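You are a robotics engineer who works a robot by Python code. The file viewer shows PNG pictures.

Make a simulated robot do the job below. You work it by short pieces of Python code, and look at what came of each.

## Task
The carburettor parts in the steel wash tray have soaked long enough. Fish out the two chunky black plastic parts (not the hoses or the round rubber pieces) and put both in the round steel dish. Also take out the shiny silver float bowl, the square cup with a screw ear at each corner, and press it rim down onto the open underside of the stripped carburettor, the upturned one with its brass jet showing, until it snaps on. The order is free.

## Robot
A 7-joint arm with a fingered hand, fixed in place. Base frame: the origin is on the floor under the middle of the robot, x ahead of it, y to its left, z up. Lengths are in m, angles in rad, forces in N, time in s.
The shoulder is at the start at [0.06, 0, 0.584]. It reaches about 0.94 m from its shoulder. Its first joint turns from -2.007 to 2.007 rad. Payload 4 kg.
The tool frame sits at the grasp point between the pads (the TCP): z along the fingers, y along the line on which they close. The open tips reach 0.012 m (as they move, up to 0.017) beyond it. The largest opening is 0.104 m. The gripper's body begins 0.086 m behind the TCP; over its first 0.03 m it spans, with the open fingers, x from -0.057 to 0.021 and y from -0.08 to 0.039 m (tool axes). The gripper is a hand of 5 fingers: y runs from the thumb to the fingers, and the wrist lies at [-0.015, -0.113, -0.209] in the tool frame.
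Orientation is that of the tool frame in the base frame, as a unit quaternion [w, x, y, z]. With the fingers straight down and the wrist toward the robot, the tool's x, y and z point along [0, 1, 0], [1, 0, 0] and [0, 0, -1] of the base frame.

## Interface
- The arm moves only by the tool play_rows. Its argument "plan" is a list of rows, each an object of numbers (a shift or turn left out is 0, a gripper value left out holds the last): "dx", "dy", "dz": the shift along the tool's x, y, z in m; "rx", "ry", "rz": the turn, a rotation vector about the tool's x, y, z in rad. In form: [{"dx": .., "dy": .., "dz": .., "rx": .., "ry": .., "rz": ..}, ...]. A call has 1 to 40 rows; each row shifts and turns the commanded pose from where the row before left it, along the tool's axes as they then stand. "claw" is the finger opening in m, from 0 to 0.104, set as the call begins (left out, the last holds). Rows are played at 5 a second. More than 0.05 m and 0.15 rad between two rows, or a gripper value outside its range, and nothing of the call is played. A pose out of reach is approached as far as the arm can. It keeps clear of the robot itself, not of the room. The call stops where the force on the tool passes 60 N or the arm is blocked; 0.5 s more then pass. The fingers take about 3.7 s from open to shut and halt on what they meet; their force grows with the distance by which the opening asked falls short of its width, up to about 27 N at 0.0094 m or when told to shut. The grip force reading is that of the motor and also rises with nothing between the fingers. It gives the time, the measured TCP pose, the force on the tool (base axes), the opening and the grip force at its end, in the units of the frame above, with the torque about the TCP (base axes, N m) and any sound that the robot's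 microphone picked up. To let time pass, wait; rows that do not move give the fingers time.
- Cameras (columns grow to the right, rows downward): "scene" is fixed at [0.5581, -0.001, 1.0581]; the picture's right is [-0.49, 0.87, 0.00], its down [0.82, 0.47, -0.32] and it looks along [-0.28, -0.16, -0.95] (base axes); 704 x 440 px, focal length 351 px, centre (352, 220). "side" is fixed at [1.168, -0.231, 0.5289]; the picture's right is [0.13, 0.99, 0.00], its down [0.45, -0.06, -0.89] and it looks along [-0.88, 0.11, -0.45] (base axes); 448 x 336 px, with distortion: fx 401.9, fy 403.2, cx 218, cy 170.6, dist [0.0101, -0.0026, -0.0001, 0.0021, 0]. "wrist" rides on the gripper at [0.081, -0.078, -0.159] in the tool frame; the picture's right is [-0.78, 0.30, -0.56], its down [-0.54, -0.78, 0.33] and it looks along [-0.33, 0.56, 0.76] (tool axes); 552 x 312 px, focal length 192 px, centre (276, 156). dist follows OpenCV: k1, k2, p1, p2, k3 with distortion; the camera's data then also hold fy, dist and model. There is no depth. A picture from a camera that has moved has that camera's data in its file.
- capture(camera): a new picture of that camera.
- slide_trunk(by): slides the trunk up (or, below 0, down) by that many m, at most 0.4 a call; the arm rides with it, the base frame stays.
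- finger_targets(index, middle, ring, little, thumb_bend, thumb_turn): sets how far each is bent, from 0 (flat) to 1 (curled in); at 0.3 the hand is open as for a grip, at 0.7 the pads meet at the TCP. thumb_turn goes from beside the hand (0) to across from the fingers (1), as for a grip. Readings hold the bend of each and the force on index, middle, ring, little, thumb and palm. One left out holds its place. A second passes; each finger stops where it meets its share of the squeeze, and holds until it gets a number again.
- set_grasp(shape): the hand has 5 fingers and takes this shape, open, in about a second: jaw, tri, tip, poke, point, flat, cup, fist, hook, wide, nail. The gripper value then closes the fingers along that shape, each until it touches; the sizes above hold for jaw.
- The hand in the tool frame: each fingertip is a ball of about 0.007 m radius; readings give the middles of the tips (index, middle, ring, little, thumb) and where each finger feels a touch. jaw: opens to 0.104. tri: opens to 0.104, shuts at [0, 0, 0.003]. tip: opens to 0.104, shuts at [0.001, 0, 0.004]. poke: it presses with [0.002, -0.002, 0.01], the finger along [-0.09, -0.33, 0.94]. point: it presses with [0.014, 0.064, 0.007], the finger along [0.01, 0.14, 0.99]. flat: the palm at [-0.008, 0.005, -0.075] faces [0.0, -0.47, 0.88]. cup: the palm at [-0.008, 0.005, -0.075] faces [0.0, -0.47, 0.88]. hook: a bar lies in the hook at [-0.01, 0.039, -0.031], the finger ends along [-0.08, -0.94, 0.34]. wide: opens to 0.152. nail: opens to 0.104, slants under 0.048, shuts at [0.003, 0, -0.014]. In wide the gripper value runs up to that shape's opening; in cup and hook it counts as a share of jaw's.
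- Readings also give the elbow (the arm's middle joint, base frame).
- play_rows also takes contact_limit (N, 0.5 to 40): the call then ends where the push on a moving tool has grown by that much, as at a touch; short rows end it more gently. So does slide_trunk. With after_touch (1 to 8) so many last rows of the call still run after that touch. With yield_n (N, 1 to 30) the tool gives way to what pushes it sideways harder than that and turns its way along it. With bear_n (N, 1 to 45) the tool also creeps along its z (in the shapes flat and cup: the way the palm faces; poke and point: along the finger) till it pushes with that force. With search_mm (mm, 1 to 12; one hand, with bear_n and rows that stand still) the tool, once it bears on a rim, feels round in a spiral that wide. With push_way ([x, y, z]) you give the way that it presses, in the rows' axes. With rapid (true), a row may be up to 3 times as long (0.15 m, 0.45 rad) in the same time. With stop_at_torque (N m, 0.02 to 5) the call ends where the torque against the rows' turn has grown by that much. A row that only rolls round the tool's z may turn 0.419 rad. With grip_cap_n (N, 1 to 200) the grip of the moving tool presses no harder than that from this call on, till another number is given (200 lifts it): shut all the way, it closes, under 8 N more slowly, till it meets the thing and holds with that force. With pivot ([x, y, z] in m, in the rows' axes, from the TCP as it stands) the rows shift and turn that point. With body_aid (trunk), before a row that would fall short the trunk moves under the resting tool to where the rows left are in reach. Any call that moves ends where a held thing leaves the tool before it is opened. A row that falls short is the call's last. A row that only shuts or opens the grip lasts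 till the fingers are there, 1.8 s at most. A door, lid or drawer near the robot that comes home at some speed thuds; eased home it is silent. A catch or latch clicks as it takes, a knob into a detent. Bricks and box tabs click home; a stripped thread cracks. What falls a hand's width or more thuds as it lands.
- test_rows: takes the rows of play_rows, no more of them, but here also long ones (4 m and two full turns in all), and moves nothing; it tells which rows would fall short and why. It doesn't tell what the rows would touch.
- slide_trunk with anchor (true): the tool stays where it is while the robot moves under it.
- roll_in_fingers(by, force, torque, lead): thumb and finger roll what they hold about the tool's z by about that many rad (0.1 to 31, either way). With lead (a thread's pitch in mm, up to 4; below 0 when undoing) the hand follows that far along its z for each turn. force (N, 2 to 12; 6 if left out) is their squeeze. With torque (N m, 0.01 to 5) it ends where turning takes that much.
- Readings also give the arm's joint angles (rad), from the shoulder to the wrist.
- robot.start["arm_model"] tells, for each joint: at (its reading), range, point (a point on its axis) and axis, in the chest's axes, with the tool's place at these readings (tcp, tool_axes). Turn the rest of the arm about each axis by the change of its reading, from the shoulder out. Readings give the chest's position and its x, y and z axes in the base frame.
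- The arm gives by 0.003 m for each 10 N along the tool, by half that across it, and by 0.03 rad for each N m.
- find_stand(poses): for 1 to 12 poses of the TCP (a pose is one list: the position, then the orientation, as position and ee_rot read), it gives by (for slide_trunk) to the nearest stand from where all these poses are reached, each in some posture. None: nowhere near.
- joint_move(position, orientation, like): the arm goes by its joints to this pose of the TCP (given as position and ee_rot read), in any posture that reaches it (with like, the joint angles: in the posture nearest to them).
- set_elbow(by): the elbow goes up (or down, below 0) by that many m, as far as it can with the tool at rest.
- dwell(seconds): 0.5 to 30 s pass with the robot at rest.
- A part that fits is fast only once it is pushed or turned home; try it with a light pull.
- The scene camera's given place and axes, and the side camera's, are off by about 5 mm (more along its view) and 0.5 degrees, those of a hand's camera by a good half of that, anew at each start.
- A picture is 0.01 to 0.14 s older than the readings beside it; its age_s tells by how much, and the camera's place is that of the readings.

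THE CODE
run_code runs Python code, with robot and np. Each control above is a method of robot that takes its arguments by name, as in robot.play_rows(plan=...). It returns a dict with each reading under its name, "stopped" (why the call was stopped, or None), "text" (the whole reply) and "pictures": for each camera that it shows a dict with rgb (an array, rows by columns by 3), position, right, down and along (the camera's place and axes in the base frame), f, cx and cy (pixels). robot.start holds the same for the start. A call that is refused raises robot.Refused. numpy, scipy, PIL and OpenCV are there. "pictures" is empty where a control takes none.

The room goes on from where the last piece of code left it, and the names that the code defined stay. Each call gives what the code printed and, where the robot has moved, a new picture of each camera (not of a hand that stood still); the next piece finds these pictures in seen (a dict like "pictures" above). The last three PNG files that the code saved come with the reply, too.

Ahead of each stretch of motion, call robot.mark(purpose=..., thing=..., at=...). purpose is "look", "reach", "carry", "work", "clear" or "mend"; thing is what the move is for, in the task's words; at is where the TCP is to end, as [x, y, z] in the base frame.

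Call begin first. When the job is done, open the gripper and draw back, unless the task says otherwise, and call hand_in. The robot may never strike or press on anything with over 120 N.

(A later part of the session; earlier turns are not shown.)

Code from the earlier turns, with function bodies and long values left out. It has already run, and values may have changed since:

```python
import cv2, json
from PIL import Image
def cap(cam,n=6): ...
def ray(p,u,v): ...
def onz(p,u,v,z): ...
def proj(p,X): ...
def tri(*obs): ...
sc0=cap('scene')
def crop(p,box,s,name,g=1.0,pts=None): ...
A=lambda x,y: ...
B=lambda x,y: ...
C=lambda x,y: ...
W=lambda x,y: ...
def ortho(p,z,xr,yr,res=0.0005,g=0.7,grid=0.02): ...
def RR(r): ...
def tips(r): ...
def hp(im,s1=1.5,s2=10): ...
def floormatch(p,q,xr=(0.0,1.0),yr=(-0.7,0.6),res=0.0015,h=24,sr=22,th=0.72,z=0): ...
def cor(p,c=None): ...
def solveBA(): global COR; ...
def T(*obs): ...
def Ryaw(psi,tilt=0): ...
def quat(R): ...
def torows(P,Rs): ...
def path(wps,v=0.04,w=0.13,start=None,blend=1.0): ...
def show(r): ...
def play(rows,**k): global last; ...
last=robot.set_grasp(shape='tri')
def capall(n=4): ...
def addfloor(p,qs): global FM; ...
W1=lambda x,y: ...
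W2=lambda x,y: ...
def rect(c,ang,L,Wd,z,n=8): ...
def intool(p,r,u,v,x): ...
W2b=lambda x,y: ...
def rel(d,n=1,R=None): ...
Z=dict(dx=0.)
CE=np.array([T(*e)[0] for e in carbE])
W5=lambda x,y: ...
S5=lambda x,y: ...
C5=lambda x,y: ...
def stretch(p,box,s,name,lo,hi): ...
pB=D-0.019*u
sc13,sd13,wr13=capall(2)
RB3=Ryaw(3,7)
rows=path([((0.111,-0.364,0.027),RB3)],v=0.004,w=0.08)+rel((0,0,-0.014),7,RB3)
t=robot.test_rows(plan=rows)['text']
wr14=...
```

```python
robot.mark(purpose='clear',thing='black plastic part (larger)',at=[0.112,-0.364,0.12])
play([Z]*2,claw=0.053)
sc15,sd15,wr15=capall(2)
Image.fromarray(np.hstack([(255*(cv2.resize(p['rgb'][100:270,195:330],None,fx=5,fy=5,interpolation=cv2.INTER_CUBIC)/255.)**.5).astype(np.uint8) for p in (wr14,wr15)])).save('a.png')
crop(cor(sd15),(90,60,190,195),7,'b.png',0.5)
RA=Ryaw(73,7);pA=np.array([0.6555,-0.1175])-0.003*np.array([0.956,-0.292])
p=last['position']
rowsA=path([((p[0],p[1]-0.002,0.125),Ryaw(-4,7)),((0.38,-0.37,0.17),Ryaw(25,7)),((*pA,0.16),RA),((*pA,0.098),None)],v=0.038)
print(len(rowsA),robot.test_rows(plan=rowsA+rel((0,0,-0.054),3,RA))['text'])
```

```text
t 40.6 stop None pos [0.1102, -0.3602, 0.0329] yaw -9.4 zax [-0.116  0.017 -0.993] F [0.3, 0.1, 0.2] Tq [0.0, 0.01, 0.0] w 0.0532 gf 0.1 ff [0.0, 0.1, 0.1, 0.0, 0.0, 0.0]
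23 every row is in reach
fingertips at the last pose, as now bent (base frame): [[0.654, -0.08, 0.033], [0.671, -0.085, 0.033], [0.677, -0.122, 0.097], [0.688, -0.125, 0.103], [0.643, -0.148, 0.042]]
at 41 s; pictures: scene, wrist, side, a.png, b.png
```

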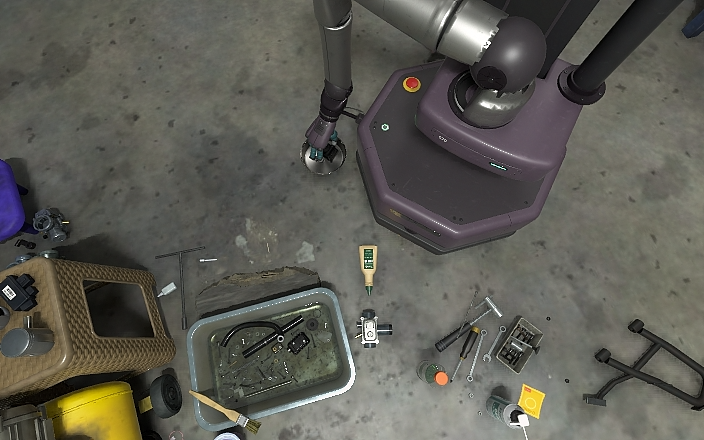

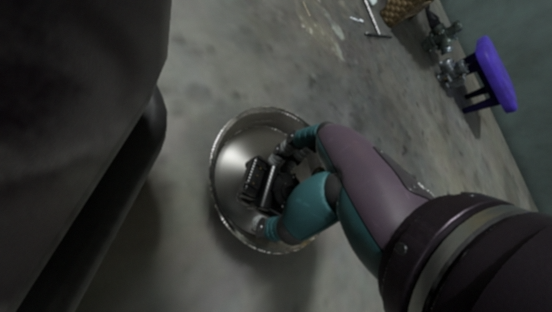

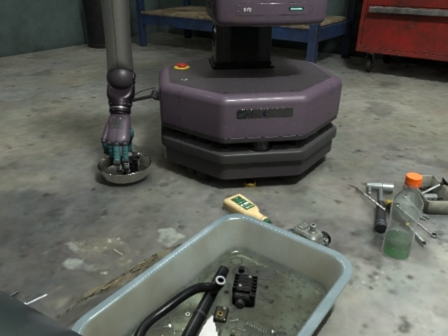

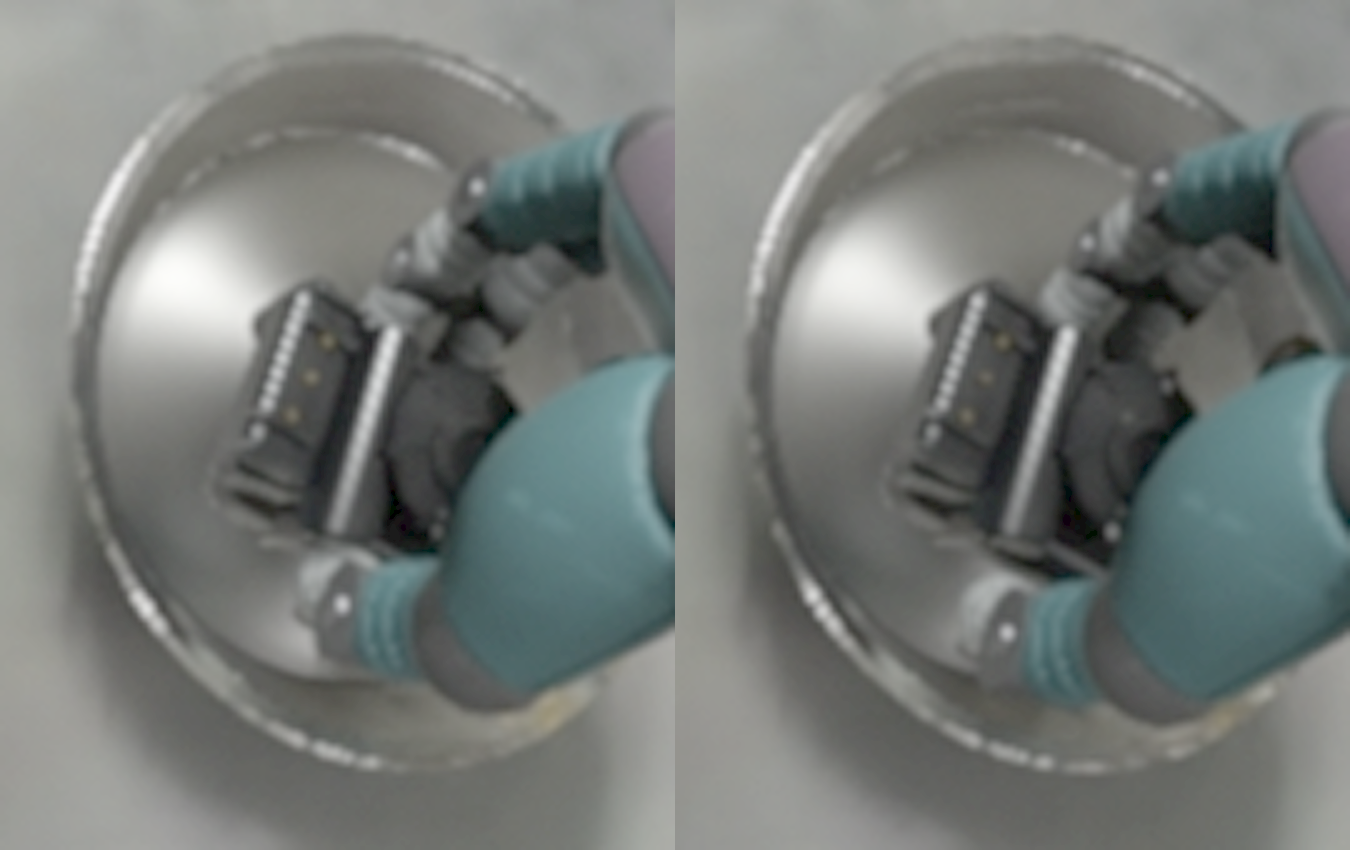

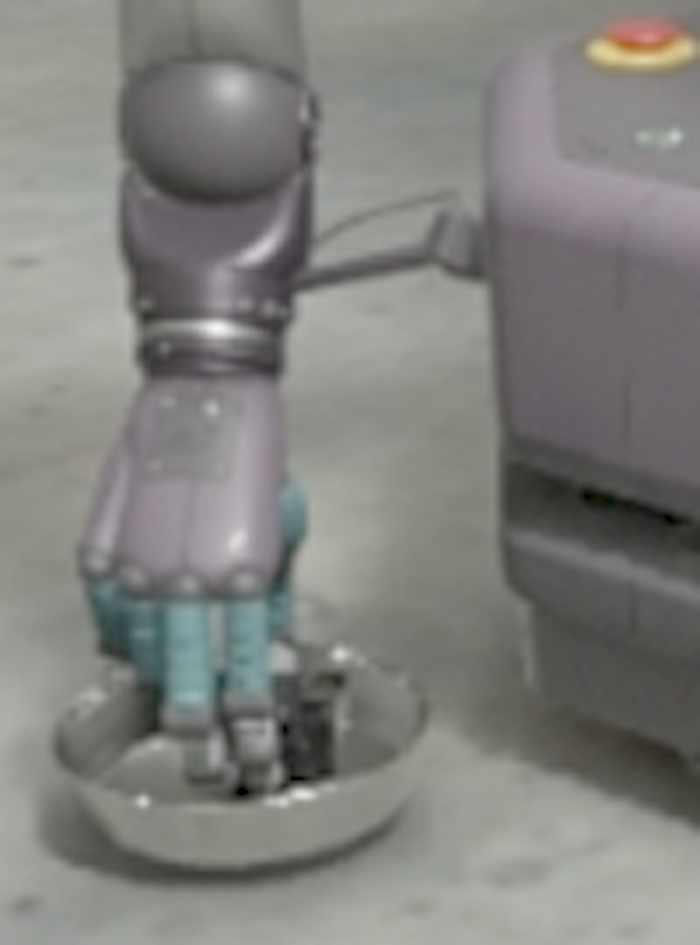

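```python
robot.mark(purpose='reach',thing='black plastic part (ribbed)',at=[float(pA[0]),float(pA[1]),0.045])
rowsA=path([((p[0],p[1],0.135),None),((0.38,-0.37,0.17),Ryaw(28,7)),((*pA,0.16),RA),((*pA,0.098),None)],v=0.038)
t=robot.test_rows(plan=rowsA+rel((0,0,-0.054),3,RA))['text'];print(t)
if t.startswith('every'):
    play(rowsA)
    sc16,sd16,wr16=capall(2)
    Ac=np.array([0.6555,-0.1175]);Aang=-17
    pts=np.r_[rect(Ac,Aang,0.05,0.034,0.05),tips(last)[[0,1,4]]-[0,0,last['position'][2]-0.045]]
    crop(cor(wr16),(170,130,330,280),6,'a.png',0.5,pts)
    crop(cor(sd16),(190,200,300,320),8,'b.png',0.5,np.r_[pts,tips(last)])
    Image.fromarray(np.hstack([ortho(cor(wr16),0.056,(0.6,0.72),(-0.19,-0.07),0.0002,g=.55,grid=0.01)[:600],ortho(cor(sc16),0.03,(0.04,0.22),(-0.45,-0.27),0.0003,g=.55,grid=0.02)[:600]])).save('c.png')
    print(last['text'])
```

```text
every row is in reach
fingertips at the last pose, as now bent (base frame): [[0.654, -0.08, 0.033], [0.671, -0.085, 0.033], [0.677, -0.122, 0.097], [0.688, -0.125, 0.103], [0.643, -0.148, 0.042]]
t 45.8 stop None pos [0.6548, -0.1139, 0.097] yaw 73.2 zax [-0.04  -0.121 -0.992] F [0.0, 0.1, -0.3] Tq [0.0, 0.02, 0.02] w 0.0532 gf 0.1 ff [0.0, 0.1, 0.0, 0.1, 0.1, 0.0]
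time: 45.8
position: [0.6548, -0.1139, 0.097]
ee_rot: [-0.011, 0.146, 0.987, -0.063]
contact_force: [0.0, 0.1, -0.3]
torque: [0.0, 0.02, 0.02]
width: 0.0532
grasp_force: 0.1
shape: tri
bend: [0.49, 0.5, 0.95, 0.96, 0.49, 1.0]
finger forces: [0.0, 0.1, 0.0, 0.1, 0.1, 0.0]
fingertips: [[0.0094, 0.0337, 0.004], [-0.0086, 0.0339, 0.0044], [-0.0248, -0.0072, -0.0547], [-0.036, -0.0086, -0.0622], [0.0008, -0.0349, 0.0034]]
joint angles: [0.302, 1.696, -0.099, 0.559, -2.4, -1.028, 1.133]
elbow: [0.3926, -0.1043, 0.5418]
joints allow a turn about the tool's z of: [3.142, -0.175]
trunk travel left (down, up): [-0.164, 0.826]
chest position: [0.0013, -0.0004, 0.5833]
chest axes: [[1.0, 0.0, -0.0022], [0.0, 1.0, 0.0001], [0.0022, -0.0001, 1.0]]
at 46 s; pictures: scene, wrist, side, a.png, b.png, c.png
```

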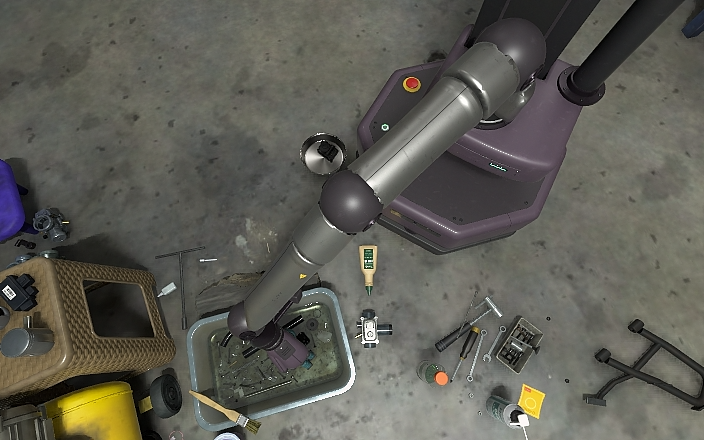

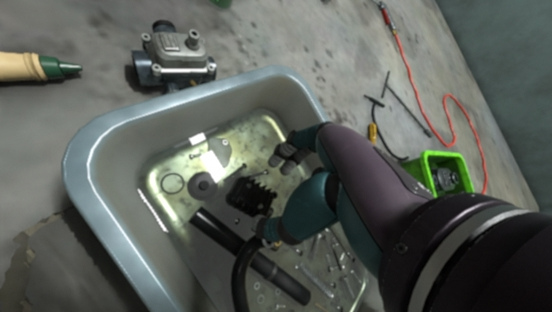

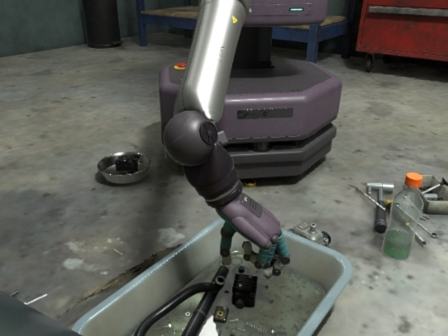

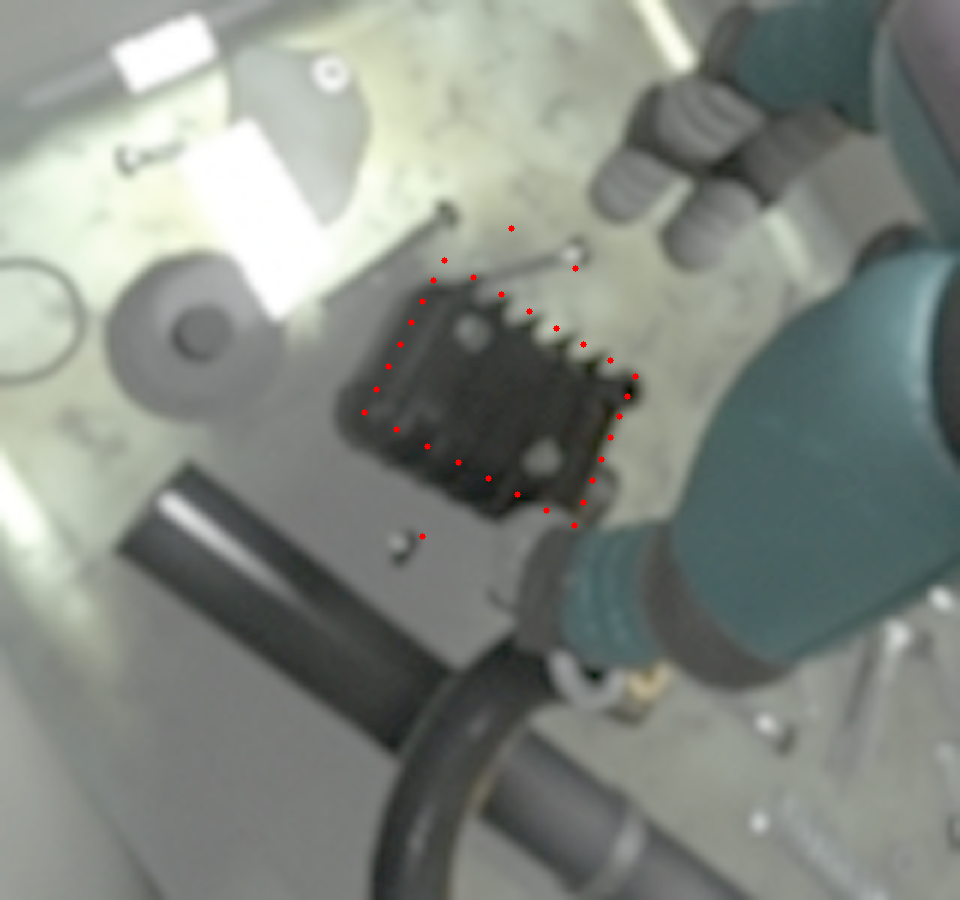

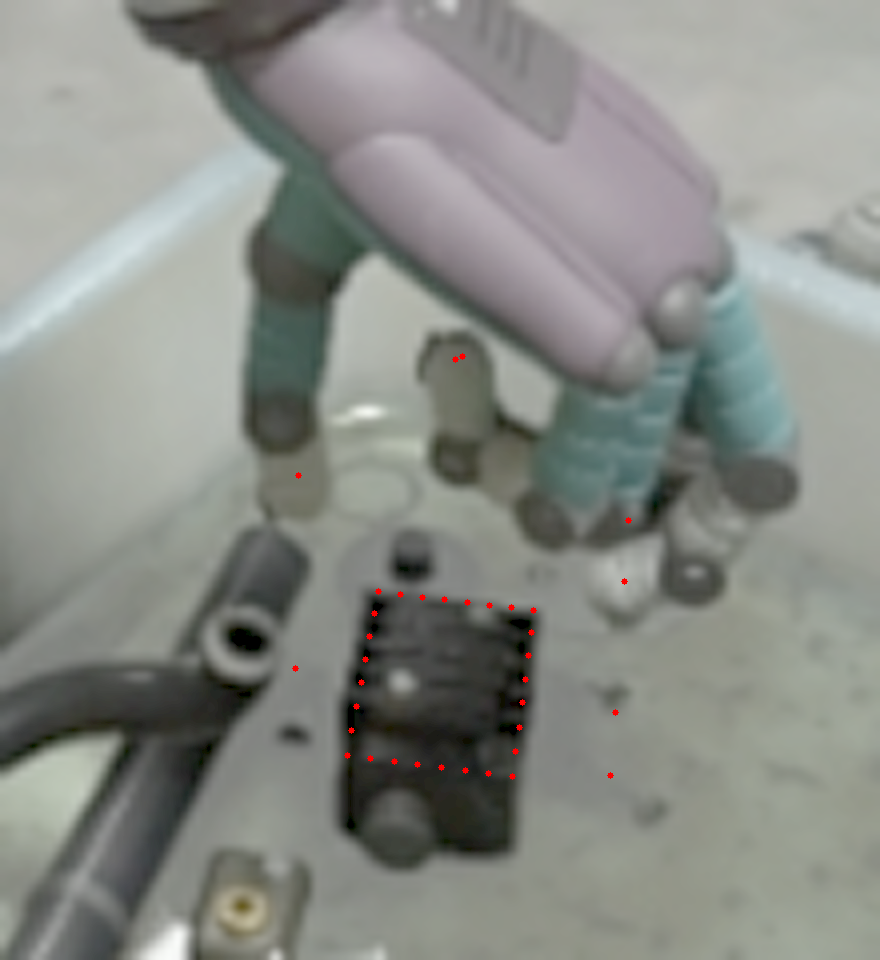

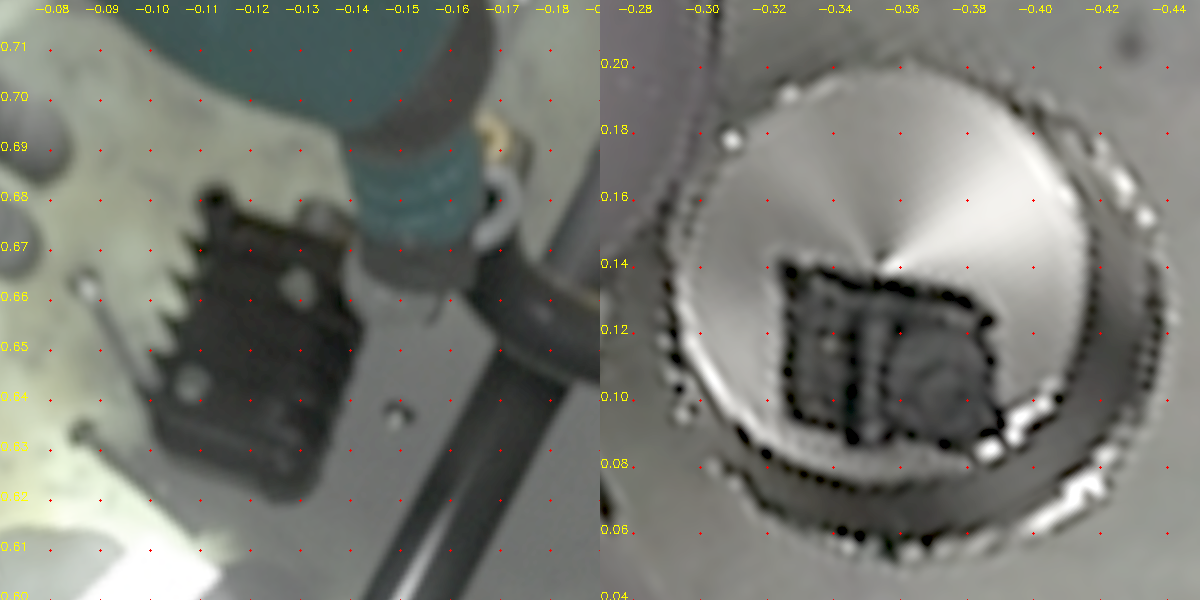

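```python
play(path([((0.6522,-0.1168,0.082),None),((0.6522,-0.1168,0.0455),None)],v=0.012),claw=0.047,contact_limit=4)
if last['stopped'] is None:
    play([Z]*4,claw=0.0,grip_cap_n=16)
print(last['text'])
sc17,sd17,wr17=capall(2);r17=last
crop(cor(wr17),(170,130,330,280),6,'a.png',0.5)
crop(cor(sd17),(190,200,300,320),8,'b.png',0.5)
crop(cor(wr16),(115,5,235,105),8,'c.png',0.7)
```

```text
t 48.4 stop None pos [0.6511, -0.1169, 0.0438] yaw 73.3 zax [-0.04  -0.121 -0.992] F [-0.2, -0.3, -0.1] Tq [0.0, 0.02, 0.01] w 0.0462 gf 0.1 ff [0.1, 0.0, 0.0, 0.1, 0.1, 0.1]
t 50.3 stop None pos [0.6514, -0.1166, 0.0441] yaw 73.3 zax [-0.04  -0.121 -0.992] F [0.9, 1.5, 0.7] Tq [0.07, -0.01, -0.02] w 0.0318 gf 15.6 ff [8.6, 6.6, 0.1, 0.0, 14.8, 0.0]
time: 50.3
position: [0.6514, -0.1166, 0.0441]
ee_rot: [-0.011, 0.145, 0.987, -0.063]
contact_force: [0.9, 1.5, 0.7]
mean force: [0.02, 0.12, 0.28]
torque: [0.07, -0.01, -0.02]
width: 0.0318
grasp_force: 15.6
shape: tri
bend: [0.58, 0.58, 1.0, 1.0, 0.56, 1.0]
finger forces: [8.6, 6.6, 0.1, 0.0, 14.8, 0.0]
fingertips: [[0.0075, 0.0221, 0.0046], [-0.0081, 0.0224, 0.0042], [-0.0249, -0.0058, -0.0647], [-0.0371, -0.0059, -0.0691], [-0.0007, -0.0245, 0.0029]]
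touch: [[0.0077, 0.0182, 0.005], [-0.008, 0.0177, 0.0043], -, -, [0.0007, -0.0201, 0.0014]]
joint angles: [0.314, 1.892, -0.131, 0.307, -2.389, -1.07, 1.175]
elbow: [0.3775, -0.1044, 0.4715]
joints allow a turn about the tool's z of: [1.571, 0.0]
trunk travel left (down, up): [-0.164, 0.826]
chest position: [0.0012, -0.0004, 0.5833]
chest axes: [[1.0, 0.0, -0.0021], [0.0, 1.0, 0.0001], [0.0021, -0.0001, 1.0]]
at 50 s; pictures: scene, wrist, side, a.png, b.png, c.png
```

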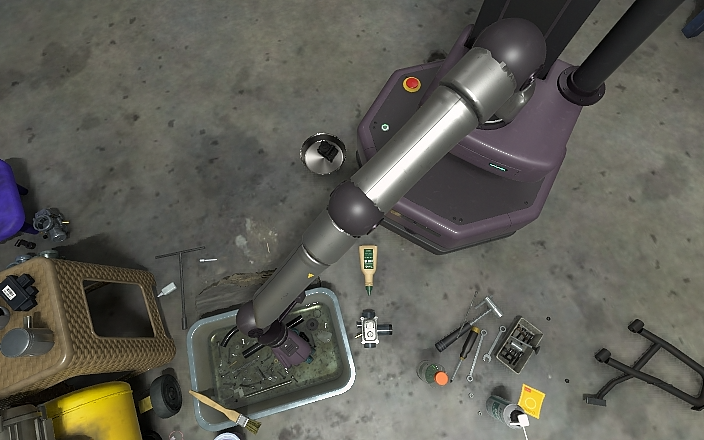

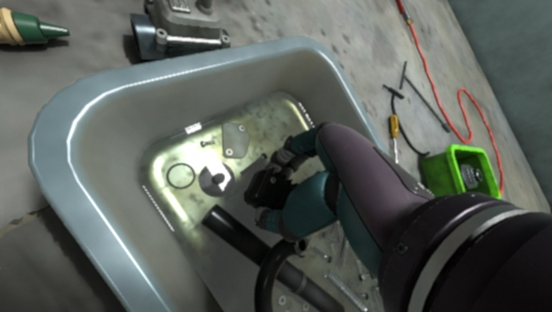

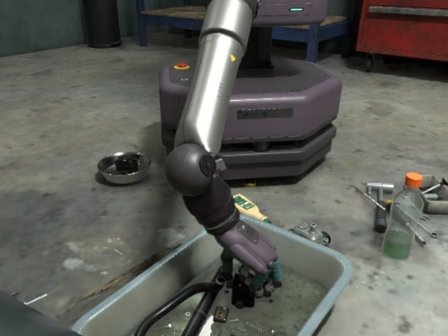

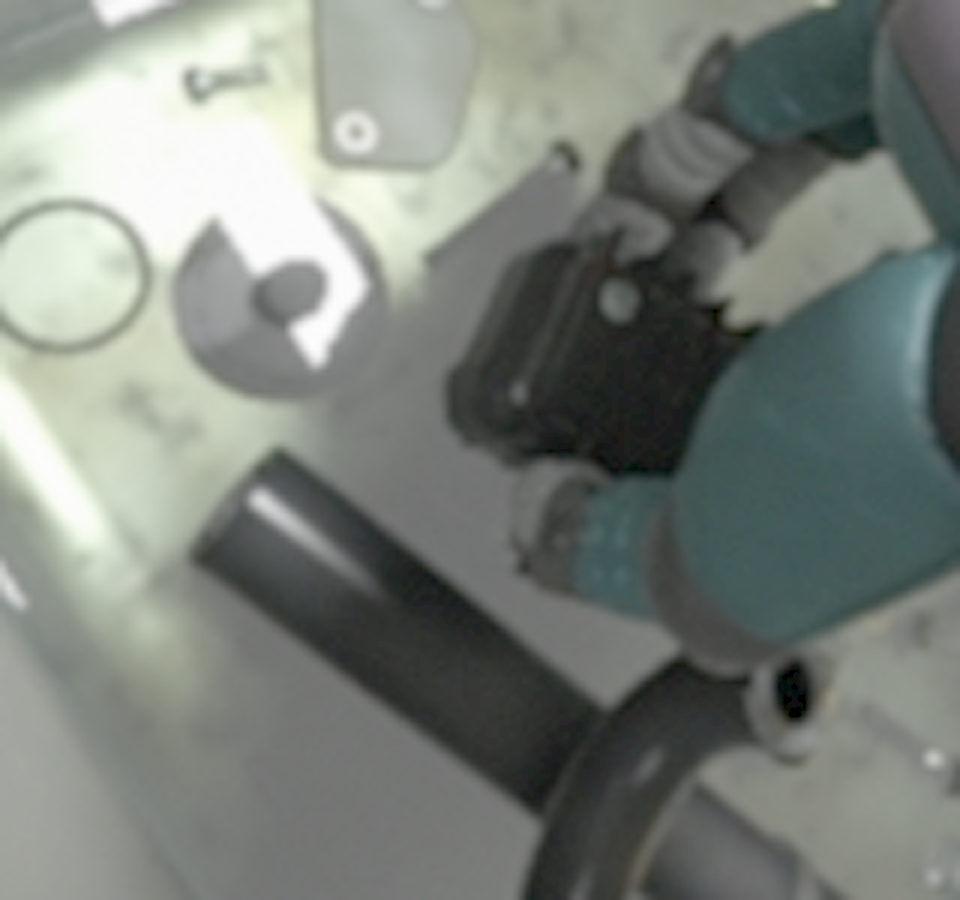

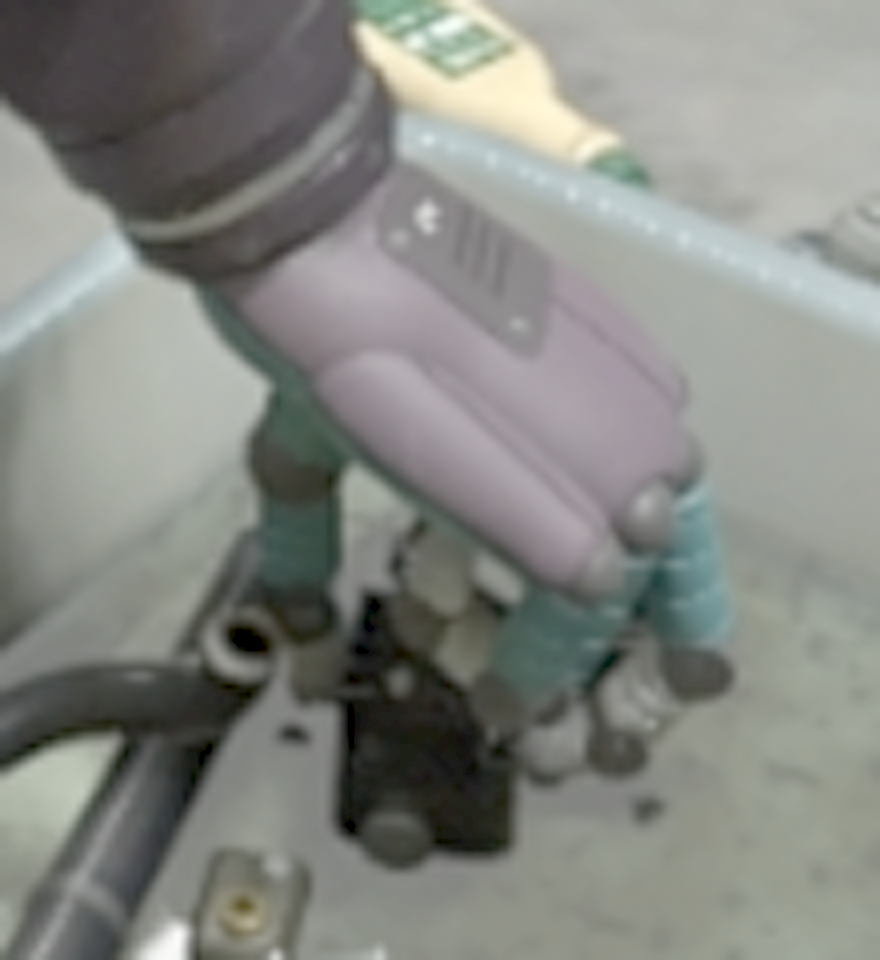

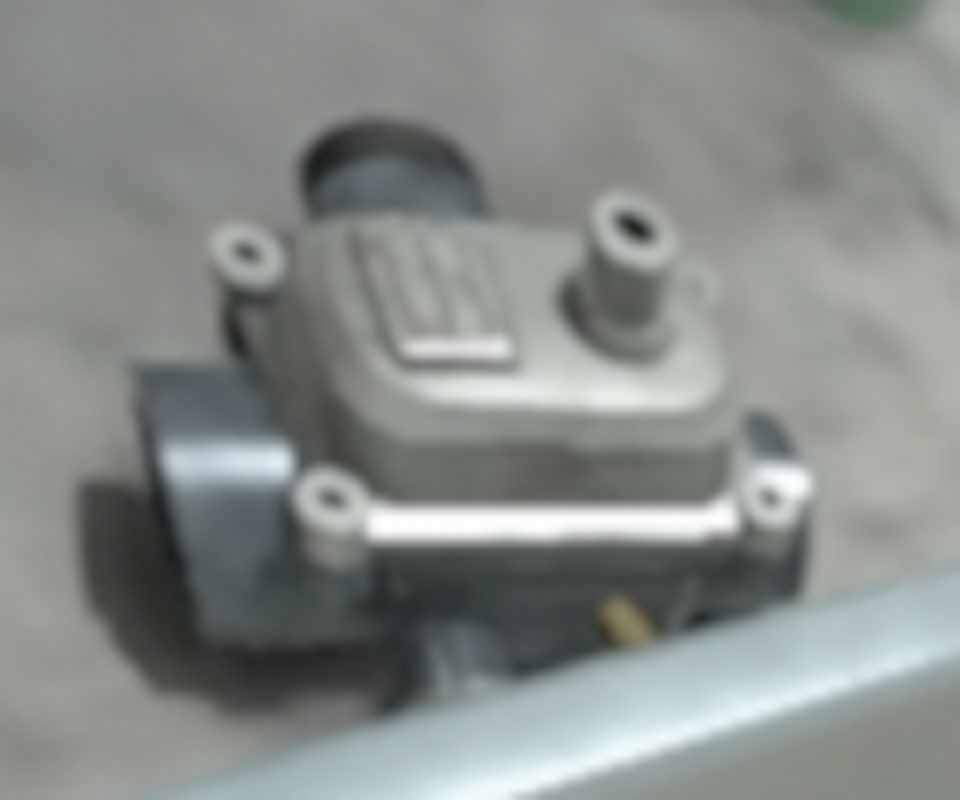

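```python
RA2=Ryaw(78,7);pA2=np.array([0.1555,-0.368])
robot.mark(purpose='carry',thing='black plastic part (ribbed)',at=[0.1555,-0.368,0.033])
rows=path([((0.650,-0.115,0.165),None),((0.40,-0.34,0.16),Ryaw(76,7)),((*pA2,0.125),RA2),((*pA2,0.085),None)],v=0.036)
t=robot.test_rows(plan=rows+rel((0,0,-0.058),2,RA2))['text'];print(len(rows),t)
if t.startswith('every'):
    play(rows)
    sc18,sd18,wr18=capall(3)
    R=RR(last);c=np.array(last['position'])-0.004*R[:,0]
    Image.fromarray(np.hstack([ortho(cor(wr18),z,(0.03,0.24),(-0.46,-0.26),0.00033,g=.5,grid=.02) for z in (0.04,0.014)])).save('c.png')
    crop(cor(sd18),(80,90,180,200),8,'b.png',0.6)
    crop(cor(wr18),(160,110,330,280),6,'a.png',0.5,np.r_[rect(c,-12,0.05,0.034,0.014),rect(c,-12,0.05,0.034,c[2]-0.018)])
```

```text
22 every row is in reach
fingertips at the last pose, as now bent (base frame): [[0.151, -0.345, 0.018], [0.167, -0.347, 0.018], [0.179, -0.371, 0.089], [0.191, -0.373, 0.094], [0.149, -0.392, 0.025]]
t 55.2 stop None pos [0.1542, -0.368, 0.0848] yaw 77.9 zax [-0.028 -0.117 -0.993] F [0.1, 0.4, -0.9] Tq [-0.02, 0.0, -0.02] w 0.0318 gf 16.0 ff [8.3, 6.7, 0.0, 0.0, 14.9, 0.1]
at 55 s; pictures: scene, wrist, side, c.png, b.png, a.png
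```

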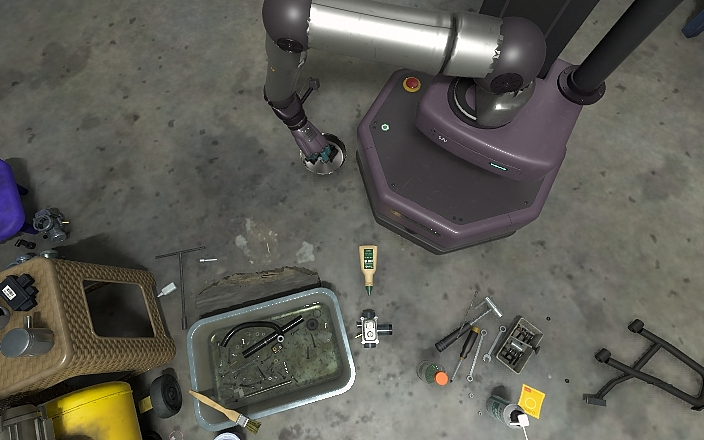

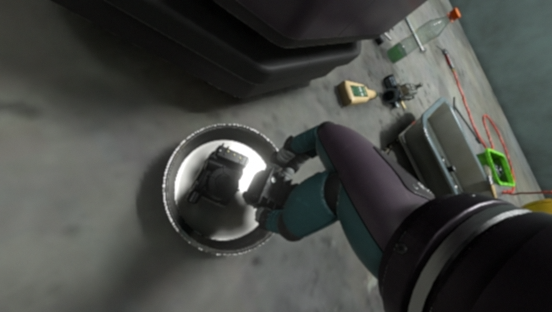

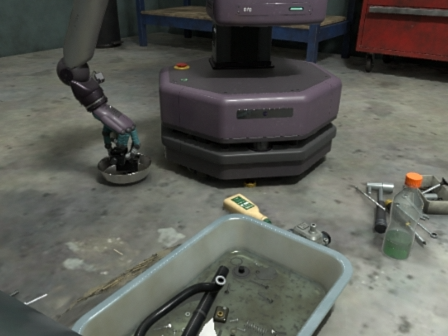

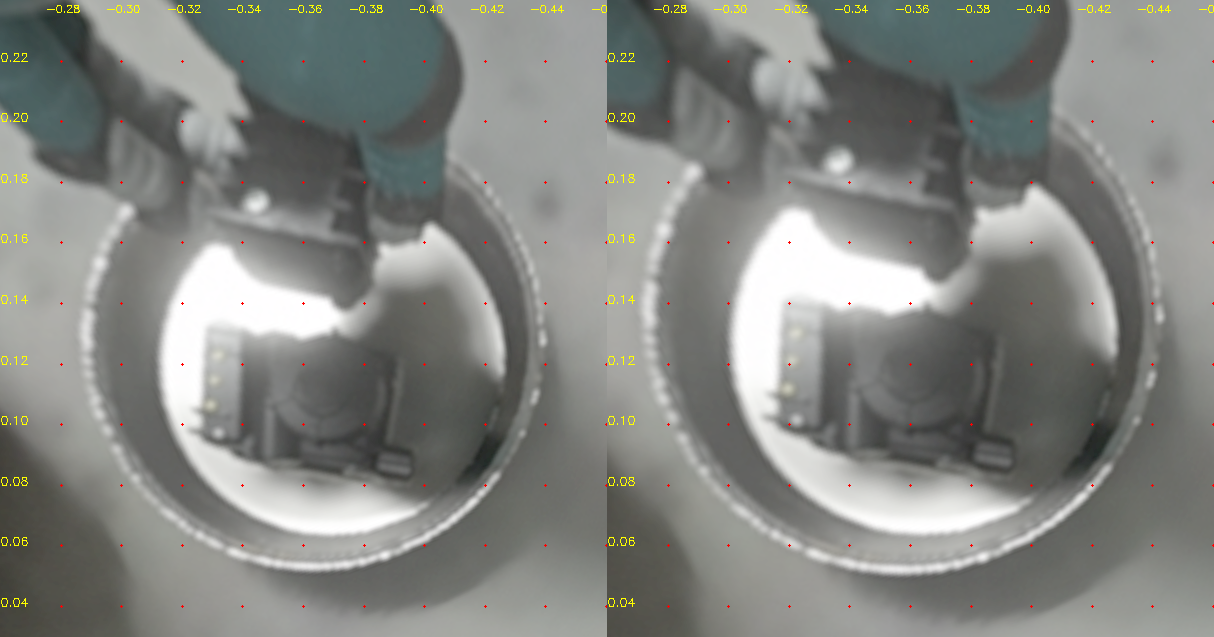

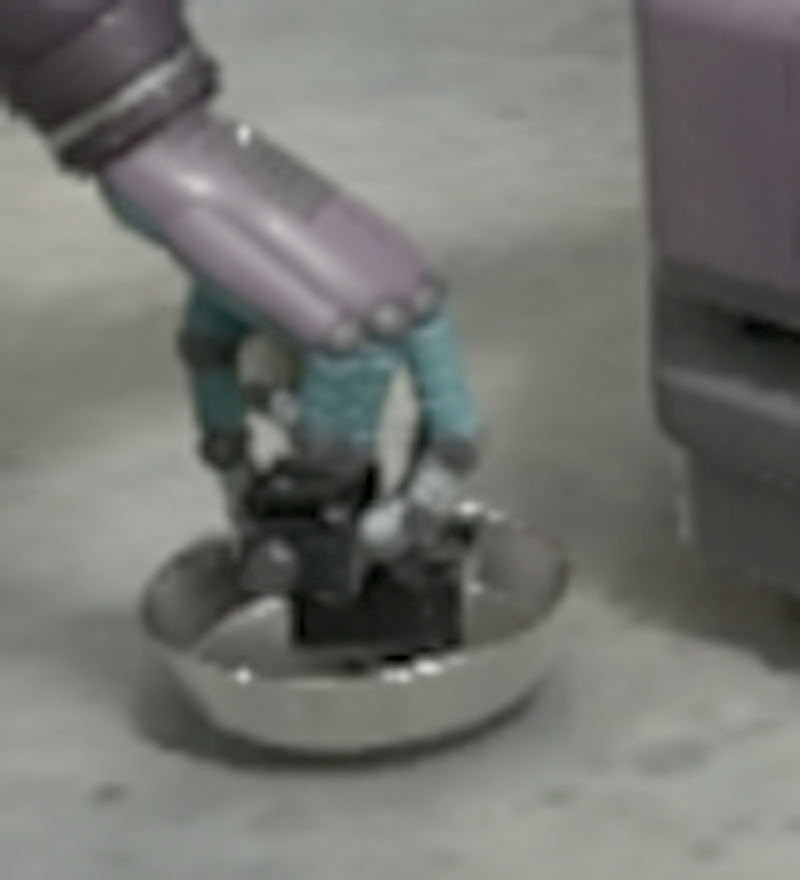

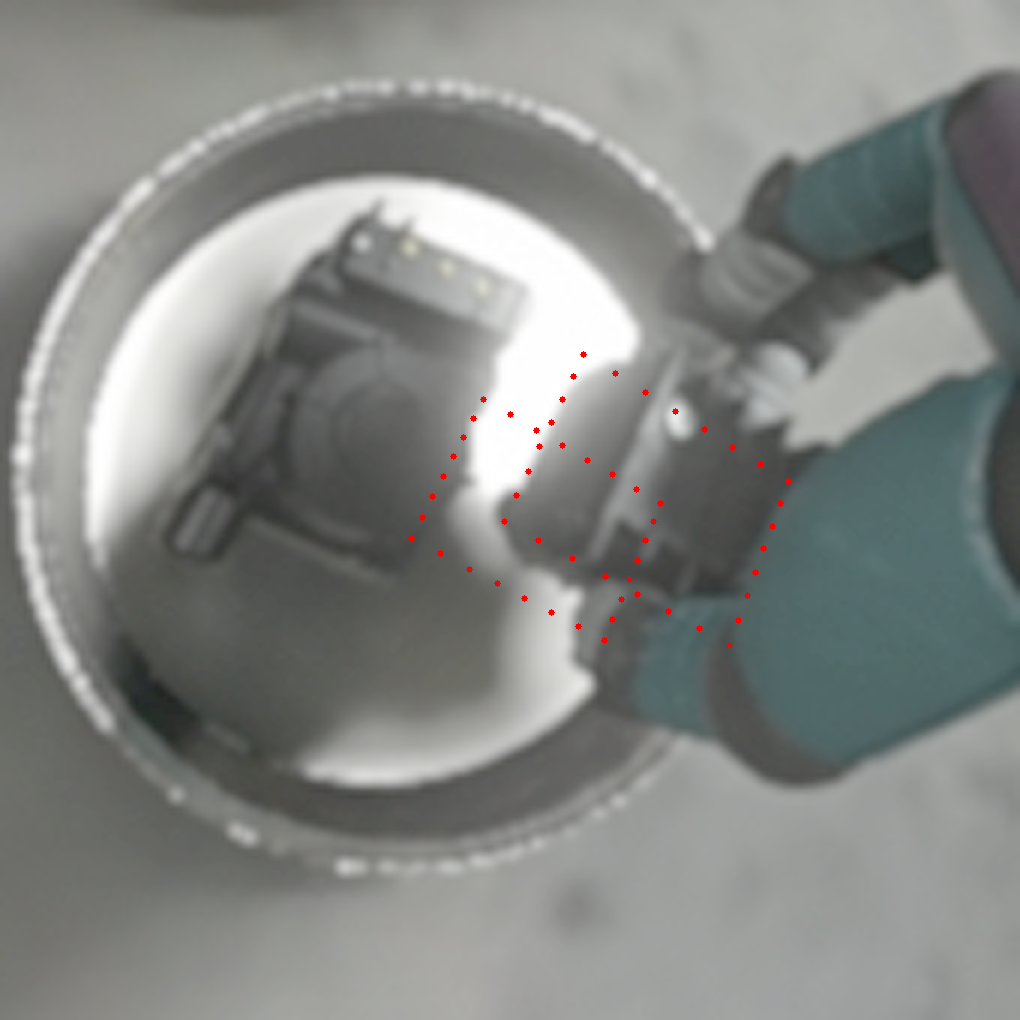

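```python
play(rel((0,0,-0.044),4)+rel((0,0,-0.021),7),contact_limit=3)
if last['position'][2]<0.038:
    robot.mark(purpose='clear',thing='black plastic part (ribbed)',at=[0.25,-0.42,0.2])
    play([Z]*2,claw=0.044)
sc19,sd19,wr19=capall(2)
crop(cor(wr19),(150,90,340,290),5,'a.png',0.5)
crop(cor(sd19),(80,90,180,200),8,'b.png',0.6)
```

```text
t 58.1 stop stopped in row 7: the force on the tool changed by as much as was asked; the commanded pose now lies on the row's line, as far along as the tool got pos [0.1528, -0.3656, 0.0372] yaw 77.9 zax [-0.028 -0.117 -0.993] F [-1.1, 0.6, -0.8] Tq [0.01, -0.02, 0.03] w 0.0321 gf 16.0 ff [8.7, 6.4, 0.0, 0.1, 15.1, 0.0]
t 59.7 stop None pos [0.153, -0.3657, 0.0372] yaw 77.9 zax [-0.028 -0.117 -0.993] F [0.2, -0.6, -0.9] Tq [-0.02, -0.01, -0.01] w 0.0441 gf 0.1 ff [0.1, 0.0, 0.0, 0.0, 0.0, 0.1]
at 60 s; pictures: scene, wrist, side, a.png, b.png
```

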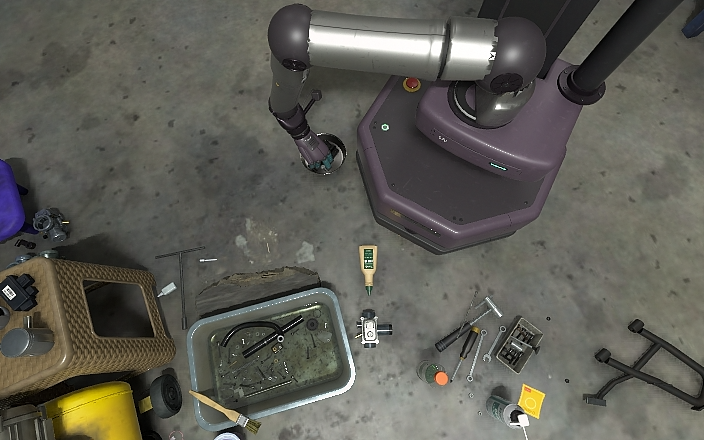

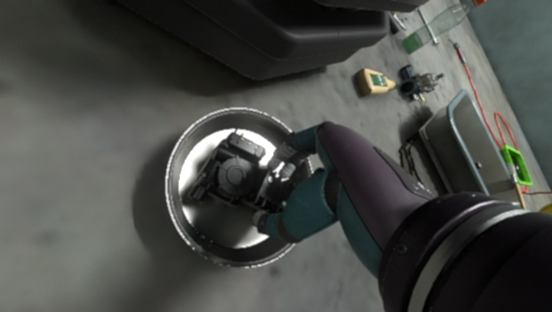

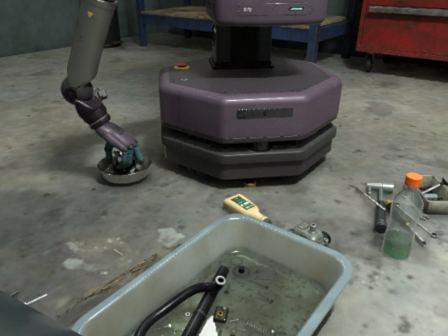

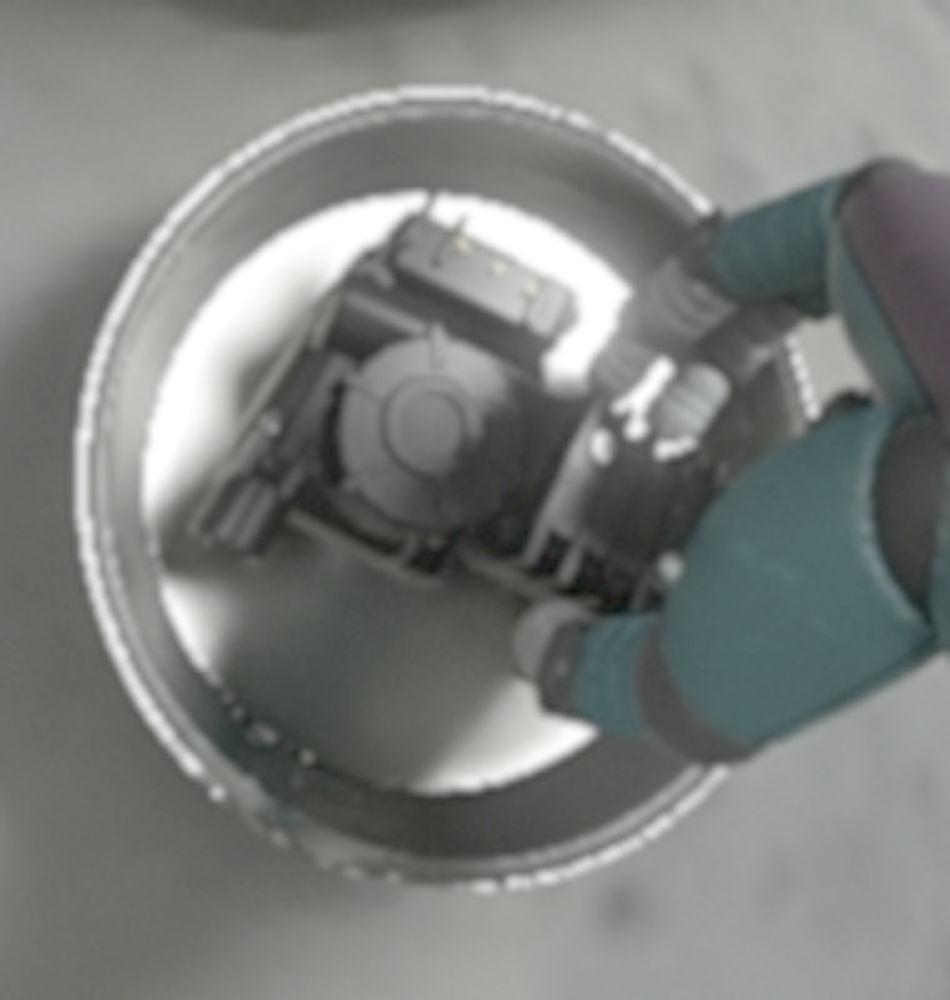

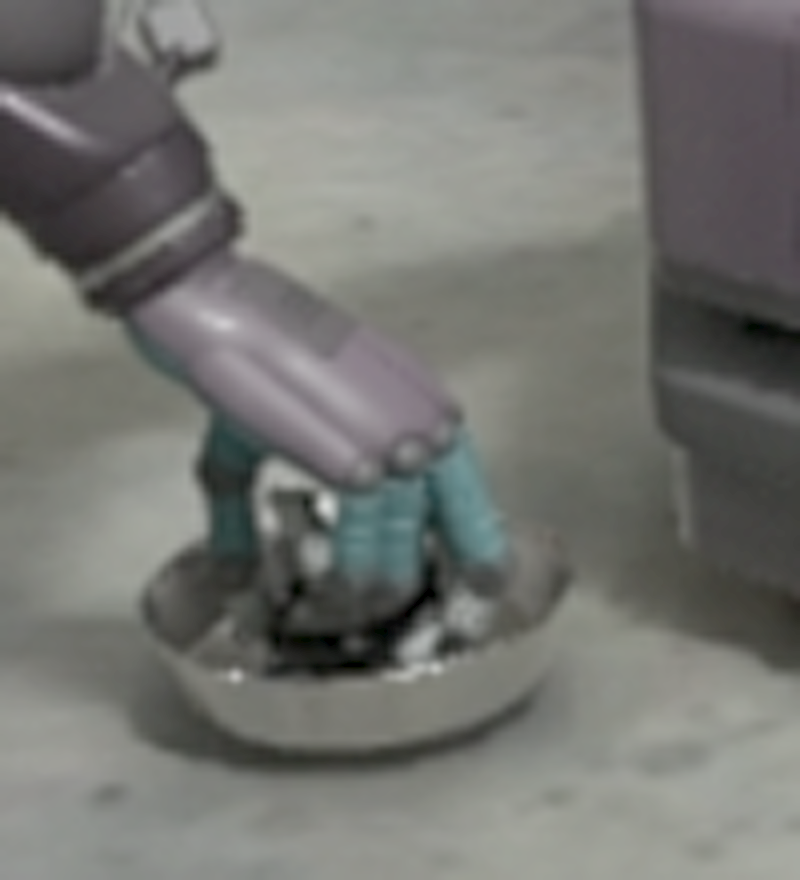

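```python
robot.mark(purpose='clear',thing='black plastic part (ribbed)',at=[0.16,-0.42,0.22])
p=last['position']
play(path([((p[0],p[1],0.10),None)],v=0.022))
play(path([((0.16,-0.42,0.22),None)],v=0.025),claw=0.104)
sc20,sd20,wr20=capall(4)
crop(wr20,(190,120,310,240),7,'a.png',0.6)
Image.fromarray(np.hstack([cv2.resize(sc20['rgb'][120:190,290:360],None,fx=9,fy=9,interpolation=cv2.INTER_CUBIC),cv2.resize(sd20['rgb'][130:200,90:160],None,fx=9,fy=9,interpolation=cv2.INTER_CUBIC)])).save('b.png')
df=np.clip(np.abs(sc20['rgb'].astype(int)-sc0['rgb'])*3,0,255).astype(np.uint8)
Image.fromarray(cv2.resize(df,None,fx=1.8,fy=1.8)).save('c.png')
```

```text
t 61.2 stop None pos [0.1528, -0.3685, 0.101] yaw 77.9 zax [-0.028 -0.117 -0.993] F [1.0, 0.7, -0.5] Tq [0.05, -0.01, 0.01] w 0.0441 gf 0.0 ff [0.0, 0.0, 0.0, 0.0, 0.0, 0.1]
t 63.1 stop None pos [0.1612, -0.4188, 0.2202] yaw 77.9 zax [-0.028 -0.117 -0.993] F [0.4, -0.5, -0.2] Tq [0.03, -0.02, -0.02] w 0.1027 gf 0.1 ff [0.0, 0.0, 0.1, 0.1, 0.0, 0.0]
at 63 s; pictures: scene, wrist, side, a.png, b.png, c.png
```

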